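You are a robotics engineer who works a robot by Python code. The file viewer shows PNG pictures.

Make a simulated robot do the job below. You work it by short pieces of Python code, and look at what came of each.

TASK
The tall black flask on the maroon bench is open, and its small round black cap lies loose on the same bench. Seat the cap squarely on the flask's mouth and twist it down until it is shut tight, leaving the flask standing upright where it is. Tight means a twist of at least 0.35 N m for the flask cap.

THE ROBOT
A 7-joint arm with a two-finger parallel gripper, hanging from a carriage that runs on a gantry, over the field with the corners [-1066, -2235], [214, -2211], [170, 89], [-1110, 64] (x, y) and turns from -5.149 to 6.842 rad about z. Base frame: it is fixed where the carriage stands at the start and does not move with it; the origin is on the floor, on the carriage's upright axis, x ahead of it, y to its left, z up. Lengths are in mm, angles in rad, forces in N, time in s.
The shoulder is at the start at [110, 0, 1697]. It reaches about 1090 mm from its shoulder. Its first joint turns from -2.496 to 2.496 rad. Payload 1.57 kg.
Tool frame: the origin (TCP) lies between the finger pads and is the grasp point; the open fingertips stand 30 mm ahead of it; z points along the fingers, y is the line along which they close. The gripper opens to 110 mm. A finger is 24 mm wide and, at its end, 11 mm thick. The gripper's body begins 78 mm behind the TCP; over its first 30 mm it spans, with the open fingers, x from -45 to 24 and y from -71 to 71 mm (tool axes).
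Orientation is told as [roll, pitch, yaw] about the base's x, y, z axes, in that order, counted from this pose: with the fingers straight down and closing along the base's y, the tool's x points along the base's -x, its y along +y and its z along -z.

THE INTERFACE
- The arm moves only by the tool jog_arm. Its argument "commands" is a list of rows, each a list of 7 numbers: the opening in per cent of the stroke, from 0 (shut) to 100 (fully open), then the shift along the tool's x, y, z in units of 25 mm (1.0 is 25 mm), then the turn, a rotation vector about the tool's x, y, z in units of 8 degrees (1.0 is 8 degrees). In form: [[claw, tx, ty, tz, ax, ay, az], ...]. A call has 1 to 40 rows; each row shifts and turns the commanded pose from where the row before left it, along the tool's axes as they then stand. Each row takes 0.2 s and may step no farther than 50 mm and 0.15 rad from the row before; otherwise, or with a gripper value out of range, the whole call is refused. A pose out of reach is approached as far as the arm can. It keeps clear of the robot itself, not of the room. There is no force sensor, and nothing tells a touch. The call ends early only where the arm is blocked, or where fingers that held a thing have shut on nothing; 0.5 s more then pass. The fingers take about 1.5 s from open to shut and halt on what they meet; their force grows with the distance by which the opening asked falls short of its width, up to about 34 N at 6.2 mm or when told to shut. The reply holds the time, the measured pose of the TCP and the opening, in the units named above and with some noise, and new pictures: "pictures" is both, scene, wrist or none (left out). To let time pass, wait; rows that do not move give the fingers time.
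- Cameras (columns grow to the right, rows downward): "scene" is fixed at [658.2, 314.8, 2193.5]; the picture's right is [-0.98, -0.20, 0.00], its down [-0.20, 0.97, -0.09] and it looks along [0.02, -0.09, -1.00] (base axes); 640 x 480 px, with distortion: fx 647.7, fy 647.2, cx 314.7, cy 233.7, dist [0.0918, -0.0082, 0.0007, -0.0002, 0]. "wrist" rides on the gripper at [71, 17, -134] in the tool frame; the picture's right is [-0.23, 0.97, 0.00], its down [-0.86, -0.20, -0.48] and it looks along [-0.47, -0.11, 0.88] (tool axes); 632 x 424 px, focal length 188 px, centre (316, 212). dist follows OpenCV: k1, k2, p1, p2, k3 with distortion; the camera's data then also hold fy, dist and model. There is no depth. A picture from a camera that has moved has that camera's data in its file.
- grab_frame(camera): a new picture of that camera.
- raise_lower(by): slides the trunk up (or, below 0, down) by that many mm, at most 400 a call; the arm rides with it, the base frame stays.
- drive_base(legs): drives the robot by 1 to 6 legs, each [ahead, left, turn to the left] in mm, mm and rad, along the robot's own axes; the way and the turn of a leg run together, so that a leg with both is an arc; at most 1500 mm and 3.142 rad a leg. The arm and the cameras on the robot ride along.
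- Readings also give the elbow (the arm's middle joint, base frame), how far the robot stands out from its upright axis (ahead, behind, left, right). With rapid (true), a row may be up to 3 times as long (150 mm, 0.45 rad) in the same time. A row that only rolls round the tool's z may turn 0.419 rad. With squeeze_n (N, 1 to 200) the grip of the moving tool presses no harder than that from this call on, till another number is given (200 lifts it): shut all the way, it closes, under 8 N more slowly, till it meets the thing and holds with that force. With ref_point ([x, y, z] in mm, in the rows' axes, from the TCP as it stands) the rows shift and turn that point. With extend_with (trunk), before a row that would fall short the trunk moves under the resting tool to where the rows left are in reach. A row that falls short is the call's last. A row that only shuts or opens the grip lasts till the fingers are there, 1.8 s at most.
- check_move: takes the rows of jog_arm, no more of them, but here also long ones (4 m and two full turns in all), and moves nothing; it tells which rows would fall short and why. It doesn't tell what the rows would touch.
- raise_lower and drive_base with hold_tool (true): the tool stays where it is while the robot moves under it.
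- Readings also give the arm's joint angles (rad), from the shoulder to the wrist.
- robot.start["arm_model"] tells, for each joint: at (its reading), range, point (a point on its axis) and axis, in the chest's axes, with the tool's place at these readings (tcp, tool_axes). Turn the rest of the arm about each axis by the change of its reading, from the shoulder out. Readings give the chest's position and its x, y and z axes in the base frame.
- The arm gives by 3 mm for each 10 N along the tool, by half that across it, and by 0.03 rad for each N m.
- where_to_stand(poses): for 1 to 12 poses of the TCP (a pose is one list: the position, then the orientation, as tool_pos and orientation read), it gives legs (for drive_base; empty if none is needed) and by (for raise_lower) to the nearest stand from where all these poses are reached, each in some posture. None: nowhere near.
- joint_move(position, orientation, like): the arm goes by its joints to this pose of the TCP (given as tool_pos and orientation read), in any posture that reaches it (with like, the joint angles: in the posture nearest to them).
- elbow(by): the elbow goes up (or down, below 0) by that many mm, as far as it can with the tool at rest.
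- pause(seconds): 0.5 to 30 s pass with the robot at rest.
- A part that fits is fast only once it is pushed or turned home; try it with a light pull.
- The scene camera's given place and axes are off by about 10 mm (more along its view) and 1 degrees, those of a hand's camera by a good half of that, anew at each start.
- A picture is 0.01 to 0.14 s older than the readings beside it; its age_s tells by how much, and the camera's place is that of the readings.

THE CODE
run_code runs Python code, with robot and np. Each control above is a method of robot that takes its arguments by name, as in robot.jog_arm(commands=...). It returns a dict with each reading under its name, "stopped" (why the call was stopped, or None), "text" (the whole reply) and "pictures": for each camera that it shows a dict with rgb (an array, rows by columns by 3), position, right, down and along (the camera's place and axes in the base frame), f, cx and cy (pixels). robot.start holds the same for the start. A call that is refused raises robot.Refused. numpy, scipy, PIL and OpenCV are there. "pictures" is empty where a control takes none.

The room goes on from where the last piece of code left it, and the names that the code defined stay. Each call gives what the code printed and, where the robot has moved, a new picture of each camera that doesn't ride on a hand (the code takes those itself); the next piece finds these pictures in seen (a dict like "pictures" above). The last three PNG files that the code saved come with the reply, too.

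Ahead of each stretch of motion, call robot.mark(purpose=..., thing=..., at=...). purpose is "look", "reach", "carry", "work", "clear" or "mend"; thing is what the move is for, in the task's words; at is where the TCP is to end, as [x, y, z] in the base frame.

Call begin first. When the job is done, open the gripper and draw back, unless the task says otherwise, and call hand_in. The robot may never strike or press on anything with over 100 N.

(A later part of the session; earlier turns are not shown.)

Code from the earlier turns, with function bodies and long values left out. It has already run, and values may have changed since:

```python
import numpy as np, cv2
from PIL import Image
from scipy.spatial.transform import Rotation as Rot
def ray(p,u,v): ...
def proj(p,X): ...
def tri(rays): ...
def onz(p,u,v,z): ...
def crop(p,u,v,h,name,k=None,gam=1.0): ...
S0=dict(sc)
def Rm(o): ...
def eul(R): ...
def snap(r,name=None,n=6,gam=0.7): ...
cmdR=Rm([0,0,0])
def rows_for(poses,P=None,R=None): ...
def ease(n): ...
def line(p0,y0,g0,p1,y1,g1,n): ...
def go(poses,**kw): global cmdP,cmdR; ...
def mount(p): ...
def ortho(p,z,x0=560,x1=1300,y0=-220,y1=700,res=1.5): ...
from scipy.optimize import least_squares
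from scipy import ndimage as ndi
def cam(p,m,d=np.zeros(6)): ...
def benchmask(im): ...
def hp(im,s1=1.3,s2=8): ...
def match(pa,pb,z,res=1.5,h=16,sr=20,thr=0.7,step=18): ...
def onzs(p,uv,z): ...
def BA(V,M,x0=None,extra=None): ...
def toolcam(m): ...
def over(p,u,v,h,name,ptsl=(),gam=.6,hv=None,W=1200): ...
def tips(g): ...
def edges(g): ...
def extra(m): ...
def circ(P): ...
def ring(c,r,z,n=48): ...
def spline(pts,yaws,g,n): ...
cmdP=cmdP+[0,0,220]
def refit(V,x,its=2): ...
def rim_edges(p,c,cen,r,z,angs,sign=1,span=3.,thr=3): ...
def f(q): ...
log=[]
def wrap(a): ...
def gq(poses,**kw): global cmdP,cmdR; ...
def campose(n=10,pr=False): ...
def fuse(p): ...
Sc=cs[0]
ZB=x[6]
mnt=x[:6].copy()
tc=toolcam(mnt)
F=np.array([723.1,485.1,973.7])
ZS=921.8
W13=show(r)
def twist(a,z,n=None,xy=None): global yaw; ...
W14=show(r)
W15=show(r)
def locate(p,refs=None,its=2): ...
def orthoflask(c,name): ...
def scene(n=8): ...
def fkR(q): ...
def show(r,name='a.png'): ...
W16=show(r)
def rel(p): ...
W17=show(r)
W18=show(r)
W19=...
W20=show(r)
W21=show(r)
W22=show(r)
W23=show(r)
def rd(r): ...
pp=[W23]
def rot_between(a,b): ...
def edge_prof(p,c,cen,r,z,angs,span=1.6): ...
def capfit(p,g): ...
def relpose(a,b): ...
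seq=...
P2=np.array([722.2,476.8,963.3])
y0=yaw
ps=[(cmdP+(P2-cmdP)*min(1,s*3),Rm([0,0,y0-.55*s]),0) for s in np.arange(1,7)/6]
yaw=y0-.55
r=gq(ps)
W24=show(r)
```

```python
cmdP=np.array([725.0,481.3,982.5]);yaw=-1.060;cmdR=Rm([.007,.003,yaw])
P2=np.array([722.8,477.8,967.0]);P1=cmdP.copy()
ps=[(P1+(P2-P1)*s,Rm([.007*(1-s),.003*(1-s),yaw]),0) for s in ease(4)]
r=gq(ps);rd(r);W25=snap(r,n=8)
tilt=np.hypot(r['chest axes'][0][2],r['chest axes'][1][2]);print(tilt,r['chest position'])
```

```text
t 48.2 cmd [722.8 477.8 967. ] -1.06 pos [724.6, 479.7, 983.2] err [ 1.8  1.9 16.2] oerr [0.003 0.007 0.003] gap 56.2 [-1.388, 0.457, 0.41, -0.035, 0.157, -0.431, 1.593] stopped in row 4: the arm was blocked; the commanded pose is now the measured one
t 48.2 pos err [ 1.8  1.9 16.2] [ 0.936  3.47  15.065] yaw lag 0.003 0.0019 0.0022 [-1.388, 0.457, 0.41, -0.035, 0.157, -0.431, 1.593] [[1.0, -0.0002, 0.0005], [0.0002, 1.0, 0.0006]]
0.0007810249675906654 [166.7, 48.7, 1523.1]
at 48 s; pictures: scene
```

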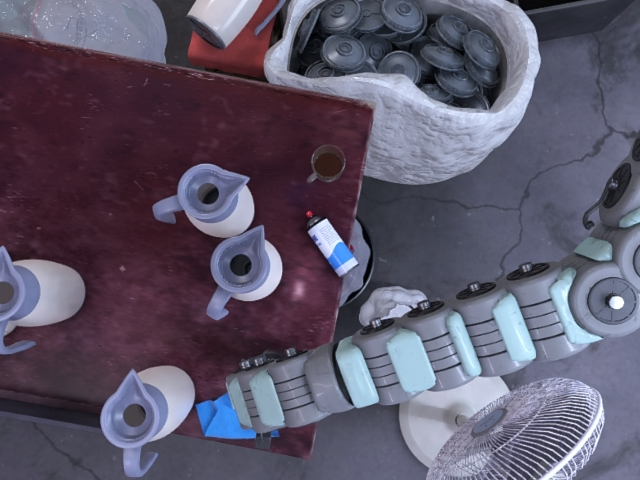

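```python
cmdP=fuse(W25)['tcp'].copy();yaw=-1.058;cmdR=Rm([.003,.006,yaw]);print(fuse(W25)['ori'])
W25=show(r)
```

```text
[ 0.003  0.007 -1.058]
n 164 tcp [723.234 481.961 983.007] ori [ 0.004  0.007 -1.059] d [-0.896  1.614  0.176  0.339 -1.577 -1.745] axis at bench [723.379 484.178]
fused [724.13  480.347 982.832] [-0.     0.001  0.001] ring (array([-1.882, -0.213]), np.float64(36.859123992021516), np.float64(0.13428594491818818)) mean r 35.25
chest [166.7, 48.7, 1523.1] [[1.0, -0.0002, 0.0005], [0.0002, 1.0, 0.0006]] elbow [558.2, 376.2, 1352.2]
at 48 s; pictures: a.png, o.png
```

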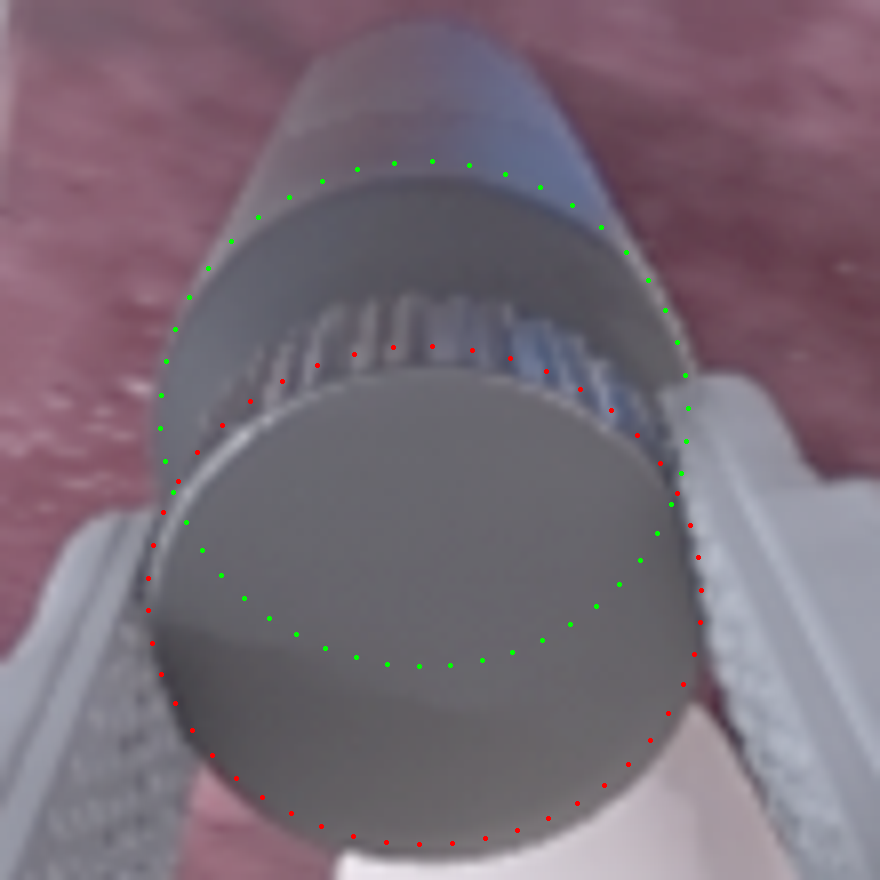

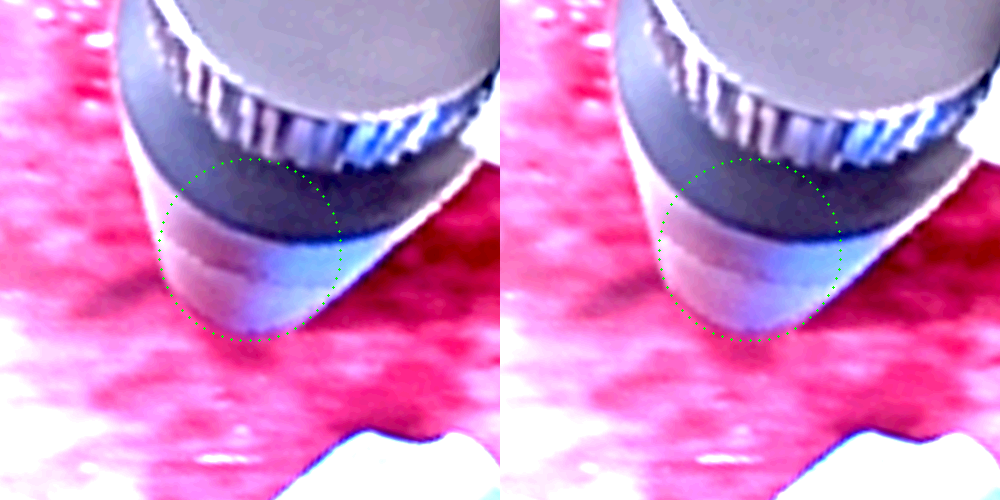

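```python
P1=cmdP.copy();P2=P1+[-1.8,-2.4,-11.]
ps=[(P1+(P2-P1)*s,Rm([.003*(1-s),.006*(1-s),yaw]),0) for s in ease(4)]
r=gq(ps);rd(r);W26=snap(r,n=8)
tilt=np.hypot(r['chest axes'][0][2],r['chest axes'][1][2]);print(tilt,r['chest position'])
if not r['stopped']:
    more=float(np.clip((0.0028-tilt)/0.00019,0,3));print('more',more)
    r=twist(.55,cmdP[2]-more,n=5);rd(r)
    W27=show(r);print(relpose(W26,W27),capfit(W27,[-1,0,7]))
```

```text
t 49.3 cmd [722.33  477.947 971.832] -1.058 pos [726.1, 481.0, 982.0] err [ 3.77   3.053 10.168] oerr [-0.001  0.006  0.001] gap 56.2 [-1.379, 0.456, 0.405, -0.035, 0.159, -0.431, 1.595] None
t 49.3 pos err [ 3.77   3.053 10.168] [ 2.366  4.583 10.537] yaw lag 0.001 0.0018 -0.0016 [-1.379, 0.456, 0.405, -0.035, 0.159, -0.431, 1.595] [[1.0, 0.0001, 0.0016], [-0.0001, 1.0, 0.0017]]
0.0023345235059857505 [166.7, 49.2, 1523.4]
more 2.4498762842855233
t 50.7 cmd [722.33  477.947 969.382] -1.608 pos [727.0, 482.4, 982.4] err [ 4.67   4.453 13.018] oerr [0.004 0.004 0.015] gap 56.2 [-1.36, 0.469, 0.393, -0.052, 0.124, -0.415, 2.136] None
t 50.7 pos err [ 4.67   4.453 13.018] [ 2.814  3.988 12.299] yaw lag 0.015 0.0141 0.0133 [-1.36, 0.469, 0.393, -0.052, 0.124, -0.415, 2.136] [[1.0, 0.0001, 0.0023], [-0.0001, 1.0, 0.0018]]
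n 385 tcp [725.954 484.209 982.88 ] ori [ 0.002  0.004 -1.595] d [-0.016  2.139  0.64   0.877 -0.062 -1.438] axis at bench [726.534 485.466]
fused [725.97  482.069 982.24 ] [0.002 0.004 0.015] ring (array([-1.815, -0.15 ]), np.float64(36.72751748545823), np.float64(0.11209745378882637)) mean r 35.2
chest [167.3, 50.9, 1523.8] [[1.0, 0.0001, 0.0023], [-0.0001, 1.0, 0.0018]] elbow [559.6, 380.2, 1357.0]
(305, array([ 1.79,  1.07, -0.42])) (array([-0.956,  0.396,  6.359]), np.float64(61.317658828846454))
at 51 s; pictures: scene, a.png, o.png
```

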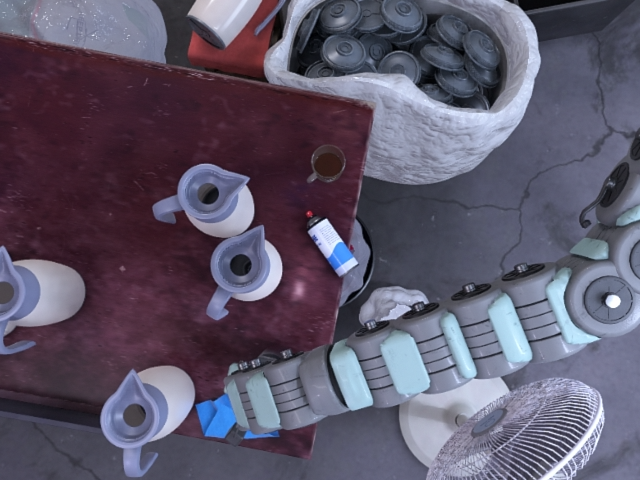

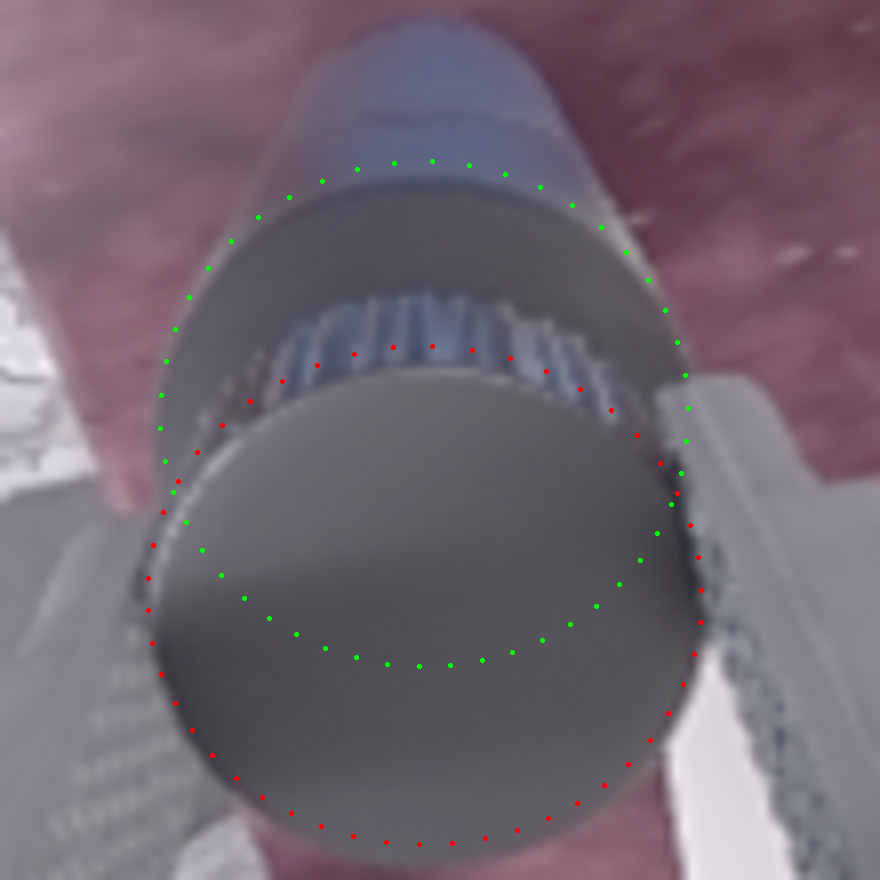

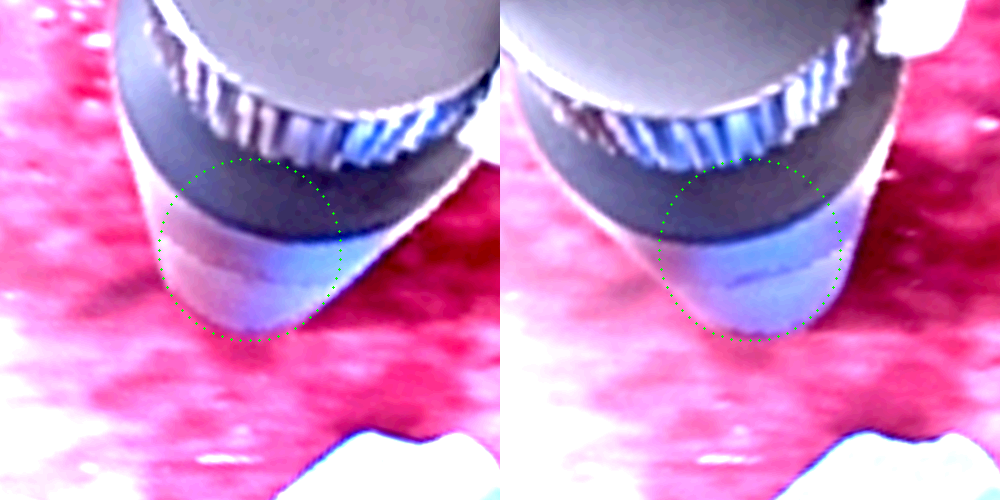

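```python
robot.mark(purpose='work',thing='small round black cap',at=[726,482,987])
P1=cmdP.copy();P2=np.array([727.2,482.4,985.]);y0=yaw;yaw=y0+.012
ps=[(P1+(P2-P1)*s,Rm([0,0,y0+.012*s]),0) for s in (.35,.7,1)]+[(P2+[0,0,h],Rm([0,0,yaw]),0) for h in (3,5.5)]
r=gq(ps);rd(r)
W28=show(r);print(relpose(W27,W28),capfit(W28,[-1,0,7]))
a,b=[(p['rgb'][120:250,260:372]/255.)**.5*255 for p in (W27,W28)]
Image.fromarray(np.hstack([a,b,np.clip(128+5*(a-b),0,255)]).astype(np.uint8)).resize((336*4,520),Image.BICUBIC).save('b.png')
```

```text
t 52.2 cmd [727.2 482.4 990.5] -1.596 pos [728.2, 479.7, 988.3] err [ 1.  -2.7 -2.2] oerr [-0.004 -0.005 -0.007] gap 56.2 [-1.342, 0.468, 0.382, -0.04, 0.12, -0.431, 2.152] None
t 52.2 pos err [ 1.  -2.7 -2.2] [ 0.077 -0.809 -4.468] yaw lag -0.007 -0.0053 -0.0042 [-1.342, 0.468, 0.382, -0.04, 0.12, -0.431, 2.152] [[1.0, 0.0, -0.0002], [0.0, 1.0, -0.0002]]
n 385 tcp [727.026 482.367 987.739] ori [-0.004 -0.004 -1.604] d [-0.61   1.818  0.372  1.051 -0.048 -1.56 ] axis at bench [725.82  481.253]
fused [727.636 480.55  987.367] [-0.004 -0.005 -0.006] ring (array([-1.763, -0.114]), np.float64(36.72339362492578), np.float64(0.12584683753711698)) mean r 35.3
chest [166.5, 48.0, 1523.8] [[1.0, 0.0, -0.0002], [0.0, 1.0, -0.0002]] elbow [563.4, 382.8, 1358.3]
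(899, array([ 1.  , -1.96,  4.93])) (array([-1.182, -0.04 ,  6.693]), np.float64(63.698343159443844))
at 52 s; pictures: scene, a.png, o.png, b.png
```

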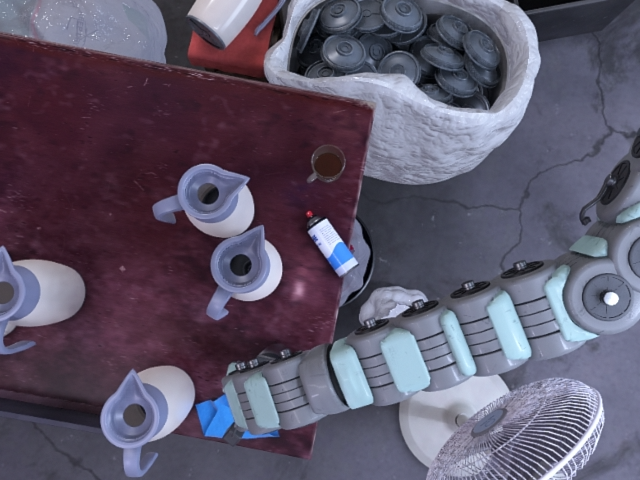

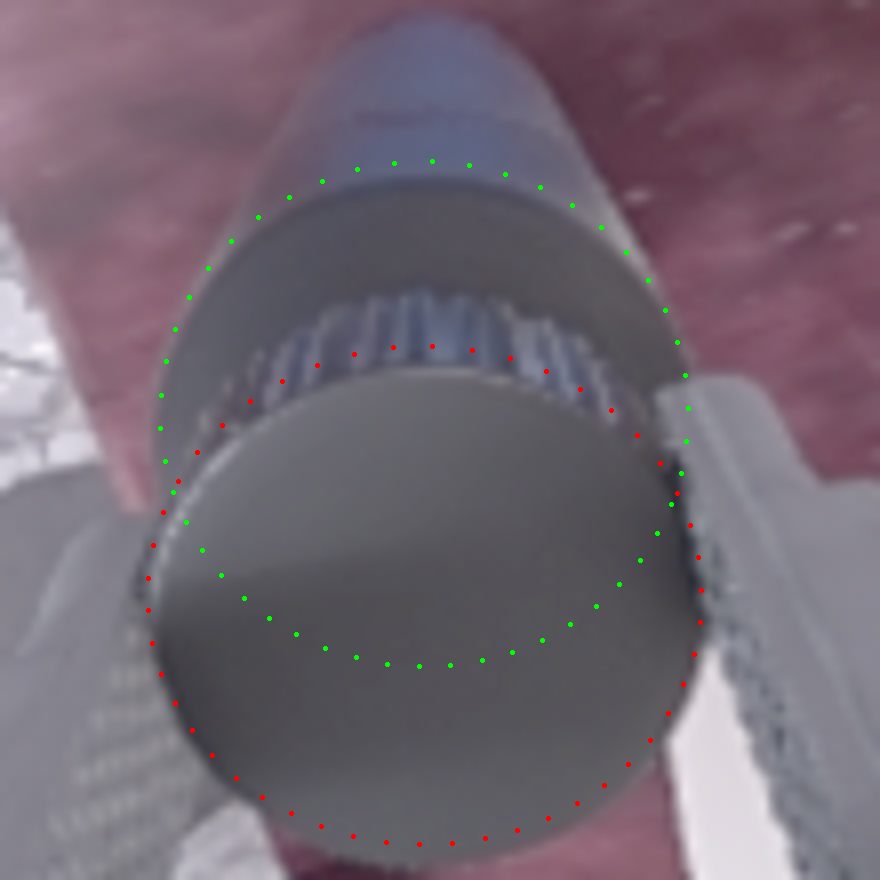

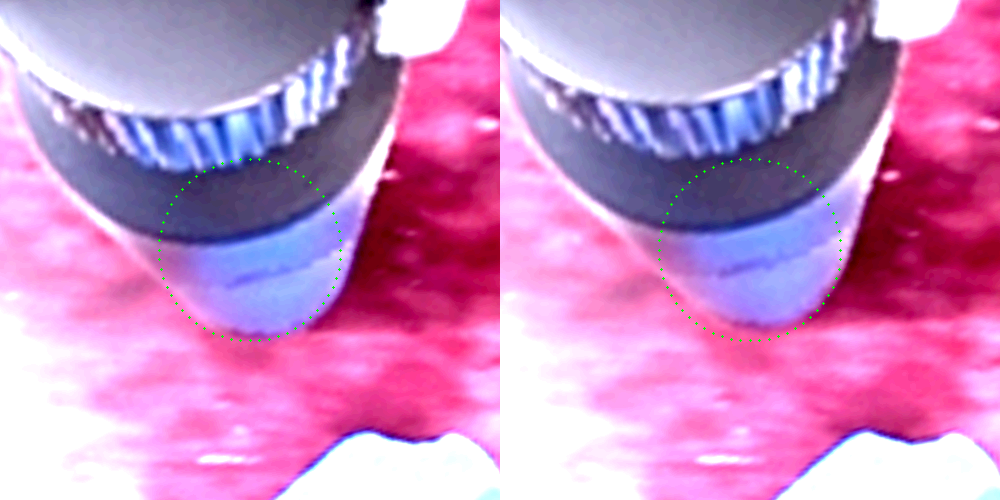

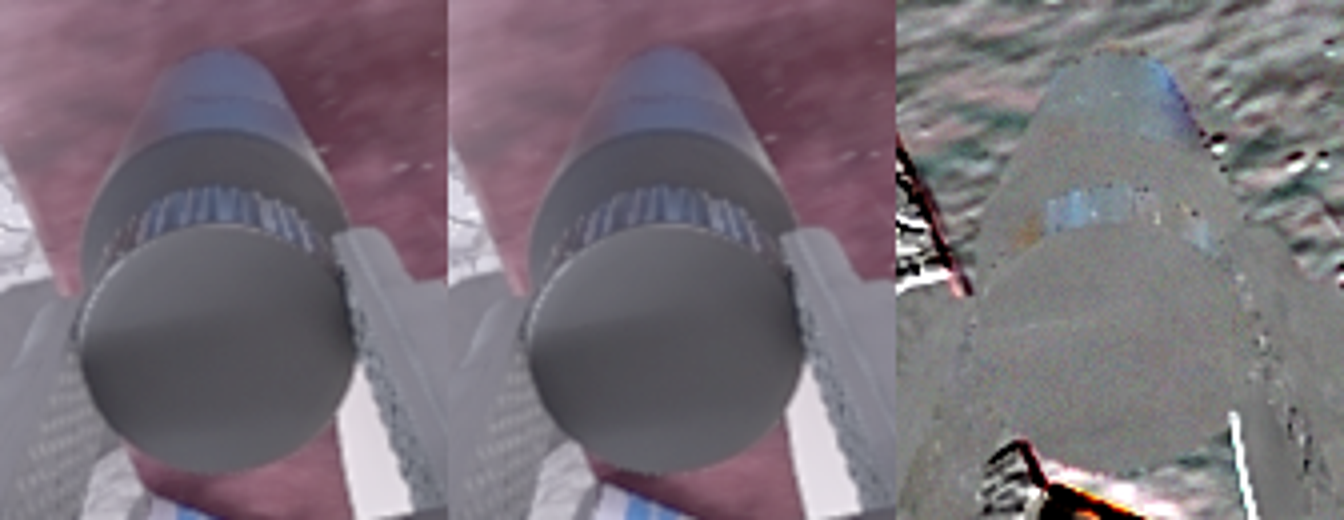

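```python
robot.mark(purpose='carry',thing='tall black flask',at=[726,482,982])
P1=cmdP.copy();P2=np.array([726.0,483.5,984.8]);Rl=Rm([.004,.005,yaw])
r=gq([(P1+(P2-P1)*s,Rm([.004*s,.005*s,yaw]),0) for s in ease(3)]);print(r['chest axes'])
away=spline([P2,P2+[0,0,50],P2+[-30,15,80],P2+[-75,35,85]],[yaw]*4,85,8)
ps=[(P2,Rl,85)]+away
chk=robot.check_move(commands=rows_for(ps))['text'];print(chk)
if 'every row' in chk and not r['stopped']:
    robot.mark(purpose='clear',thing='small round black cap',at=[651,518,1067])
    r=gq(ps);W29=snap(r,'w.png')
```

```text
t 53.1 cmd [726.  483.5 984.8] -1.596 pos [726.9, 481.7, 983.9] err [ 0.9 -1.8 -0.9] oerr [-0.008 -0.011 -0.007] gap 56.2 [-1.33, 0.463, 0.372, -0.038, 0.126, -0.429, 2.161] None
[[1.0, 0.0, -0.0001], [0.0, 1.0, -0.0001], [0.0001, 0.0001, 1.0]]
every row is in reach
t 55.9 cmd [ 651.   518.5 1069.8] -1.596 pos [649.7, 517.1, 1068.6] err [-1.3 -1.4 -1.2] oerr [-0.001 -0.004  0.001] gap 93.5 [-1.789, 0.541, 0.604, -0.056, -0.051, -0.457, 2.187] None
at 56 s; pictures: scene, w.png
```

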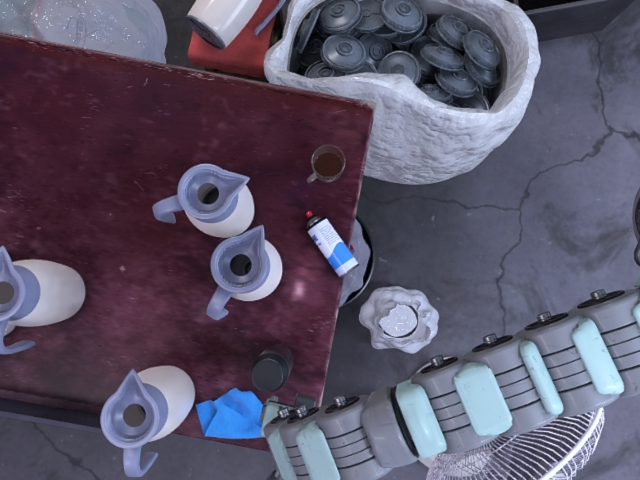

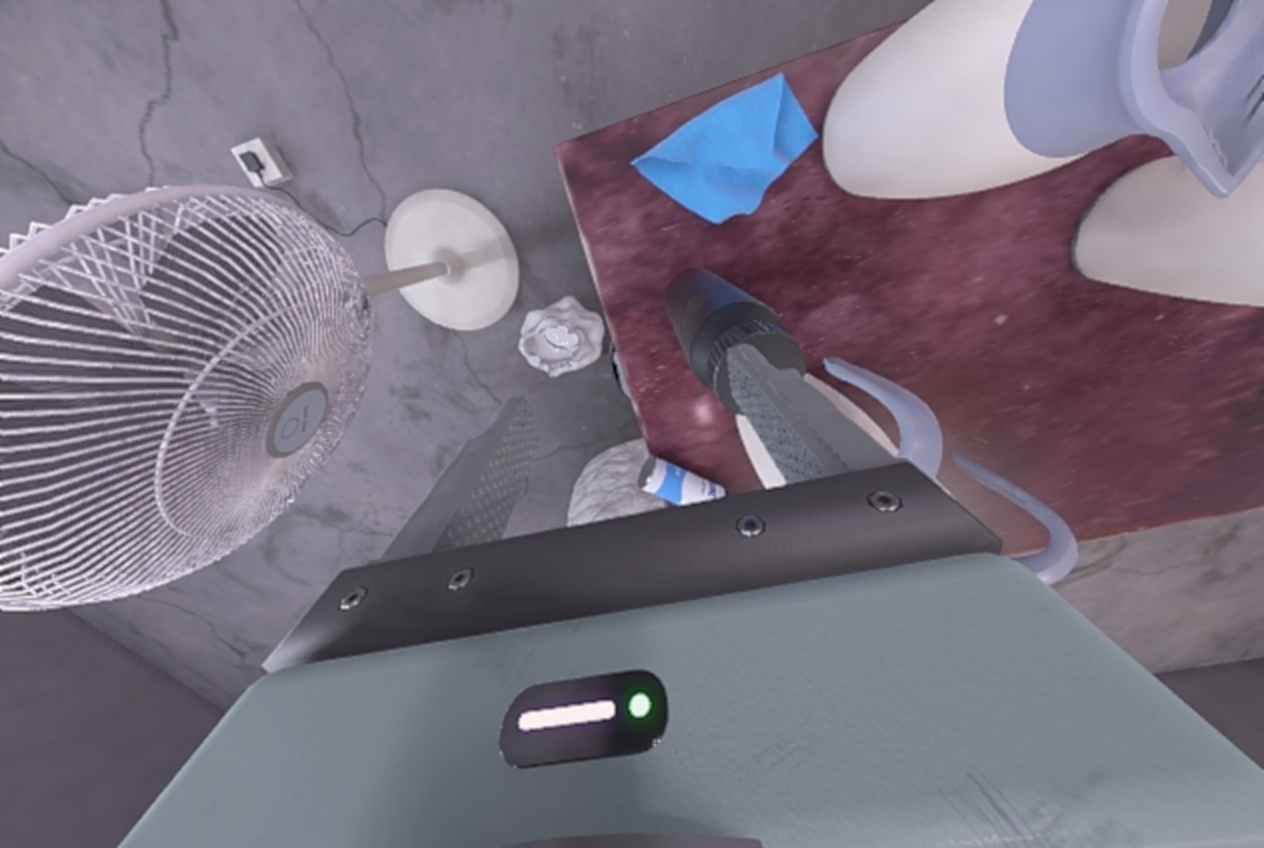

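```python
S2=scene()
over(S2,270,372,32,'a.png',[proj(Sc,ring(F,36.3,ZB)),proj(Sc,ring(F,36.3,ZS)),proj(Sc,ring(F,29,976))],gam=.5,W=840)
Image.fromarray(np.clip(128+2*(S2['rgb'].astype(int)-S0['rgb']),0,255).astype(np.uint8)).resize((960,720)).save('b.png')
c=locate(W29)
over(W29,368,168,45,'c.png',[proj(c,ring([726,481],36.3,ZB)),proj(c,ring([726,481],36.3,ZS)),proj(c,ring([726,481],29,976))],gam=.55,W=900)
```

```text
n 374 tcp [ 648.247  517.899 1069.596] ori [-0.003 -0.005 -1.595] d [-1.328  0.973  1.036 -0.754  0.522 -0.324] axis at bench [647.125 516.238]
at 56 s; pictures: a.png, b.png, c.png
```

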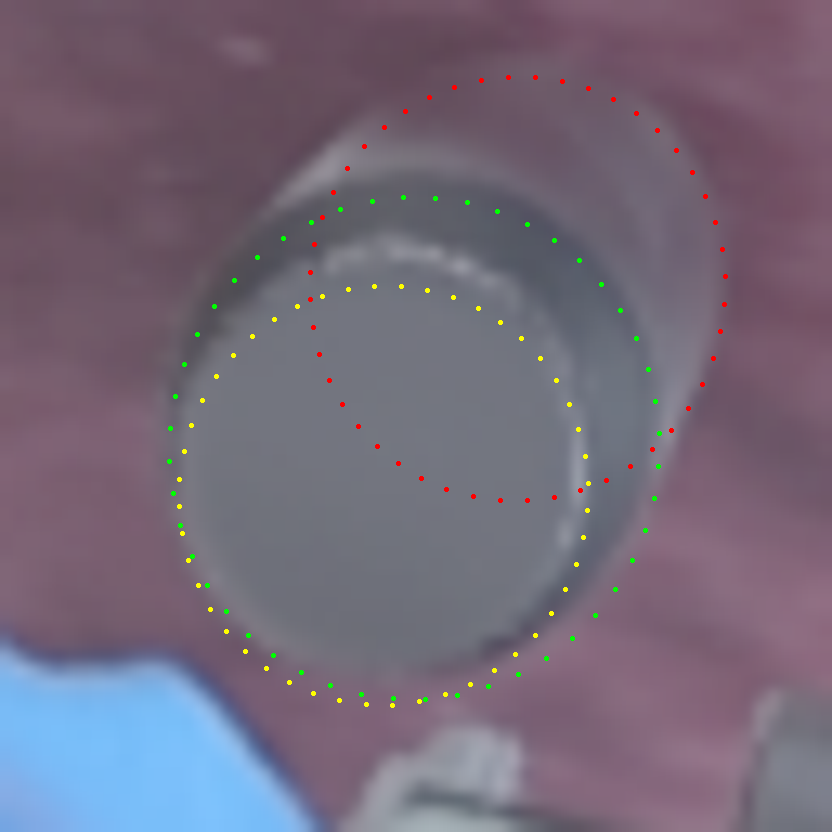

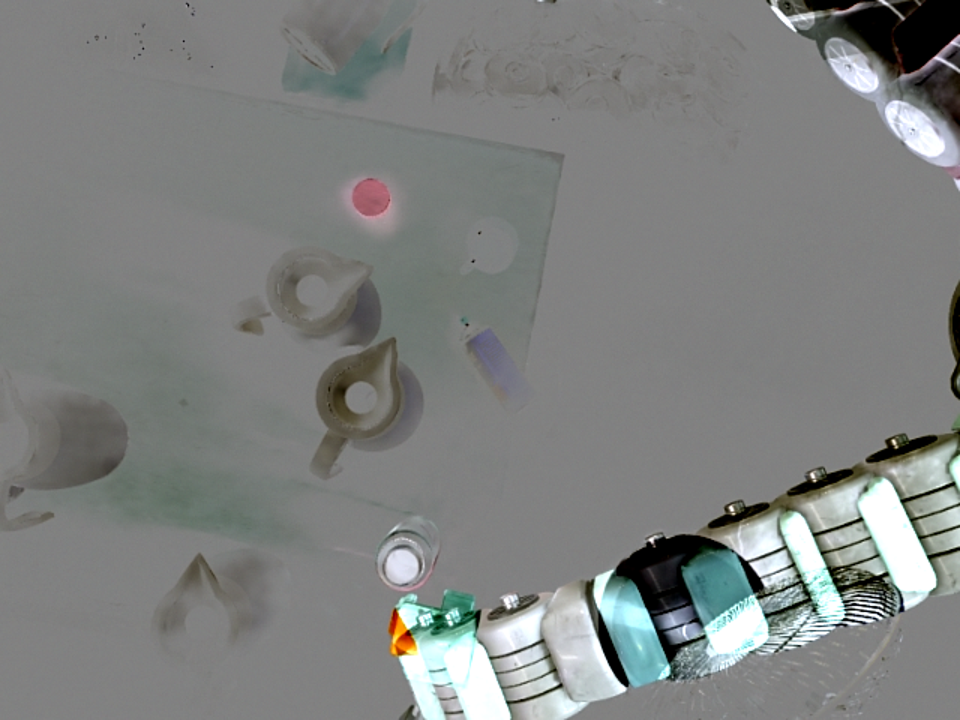

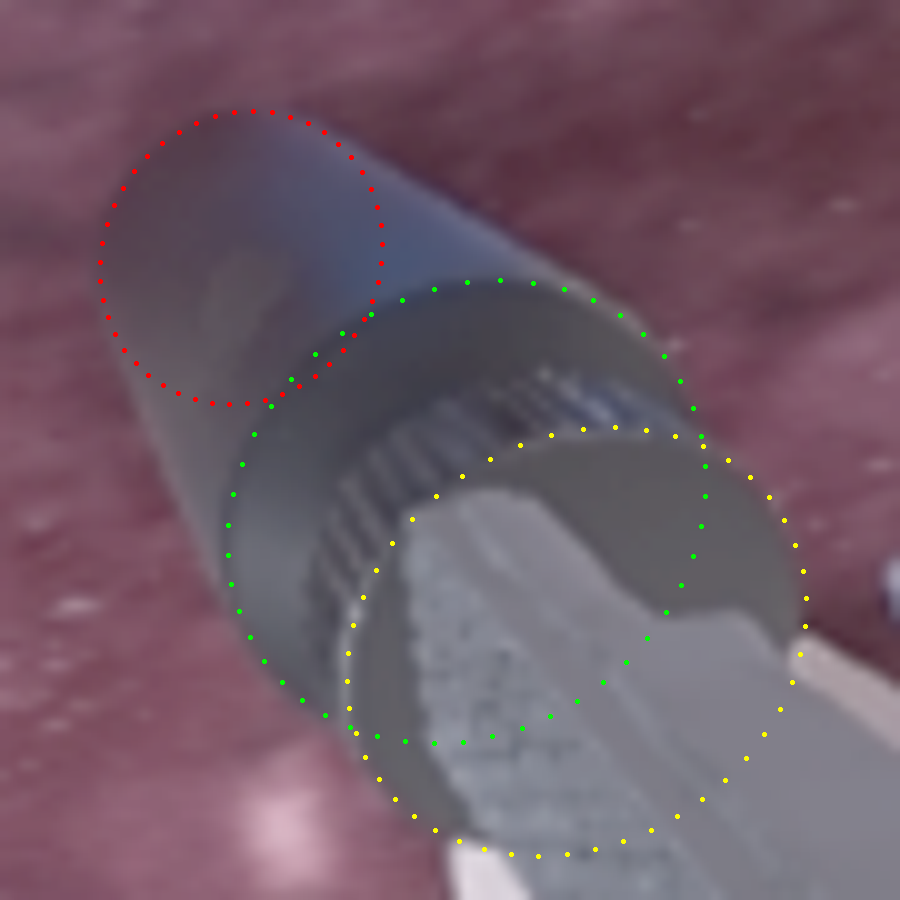

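Request:
hand_in()

```text
Handed in.
```

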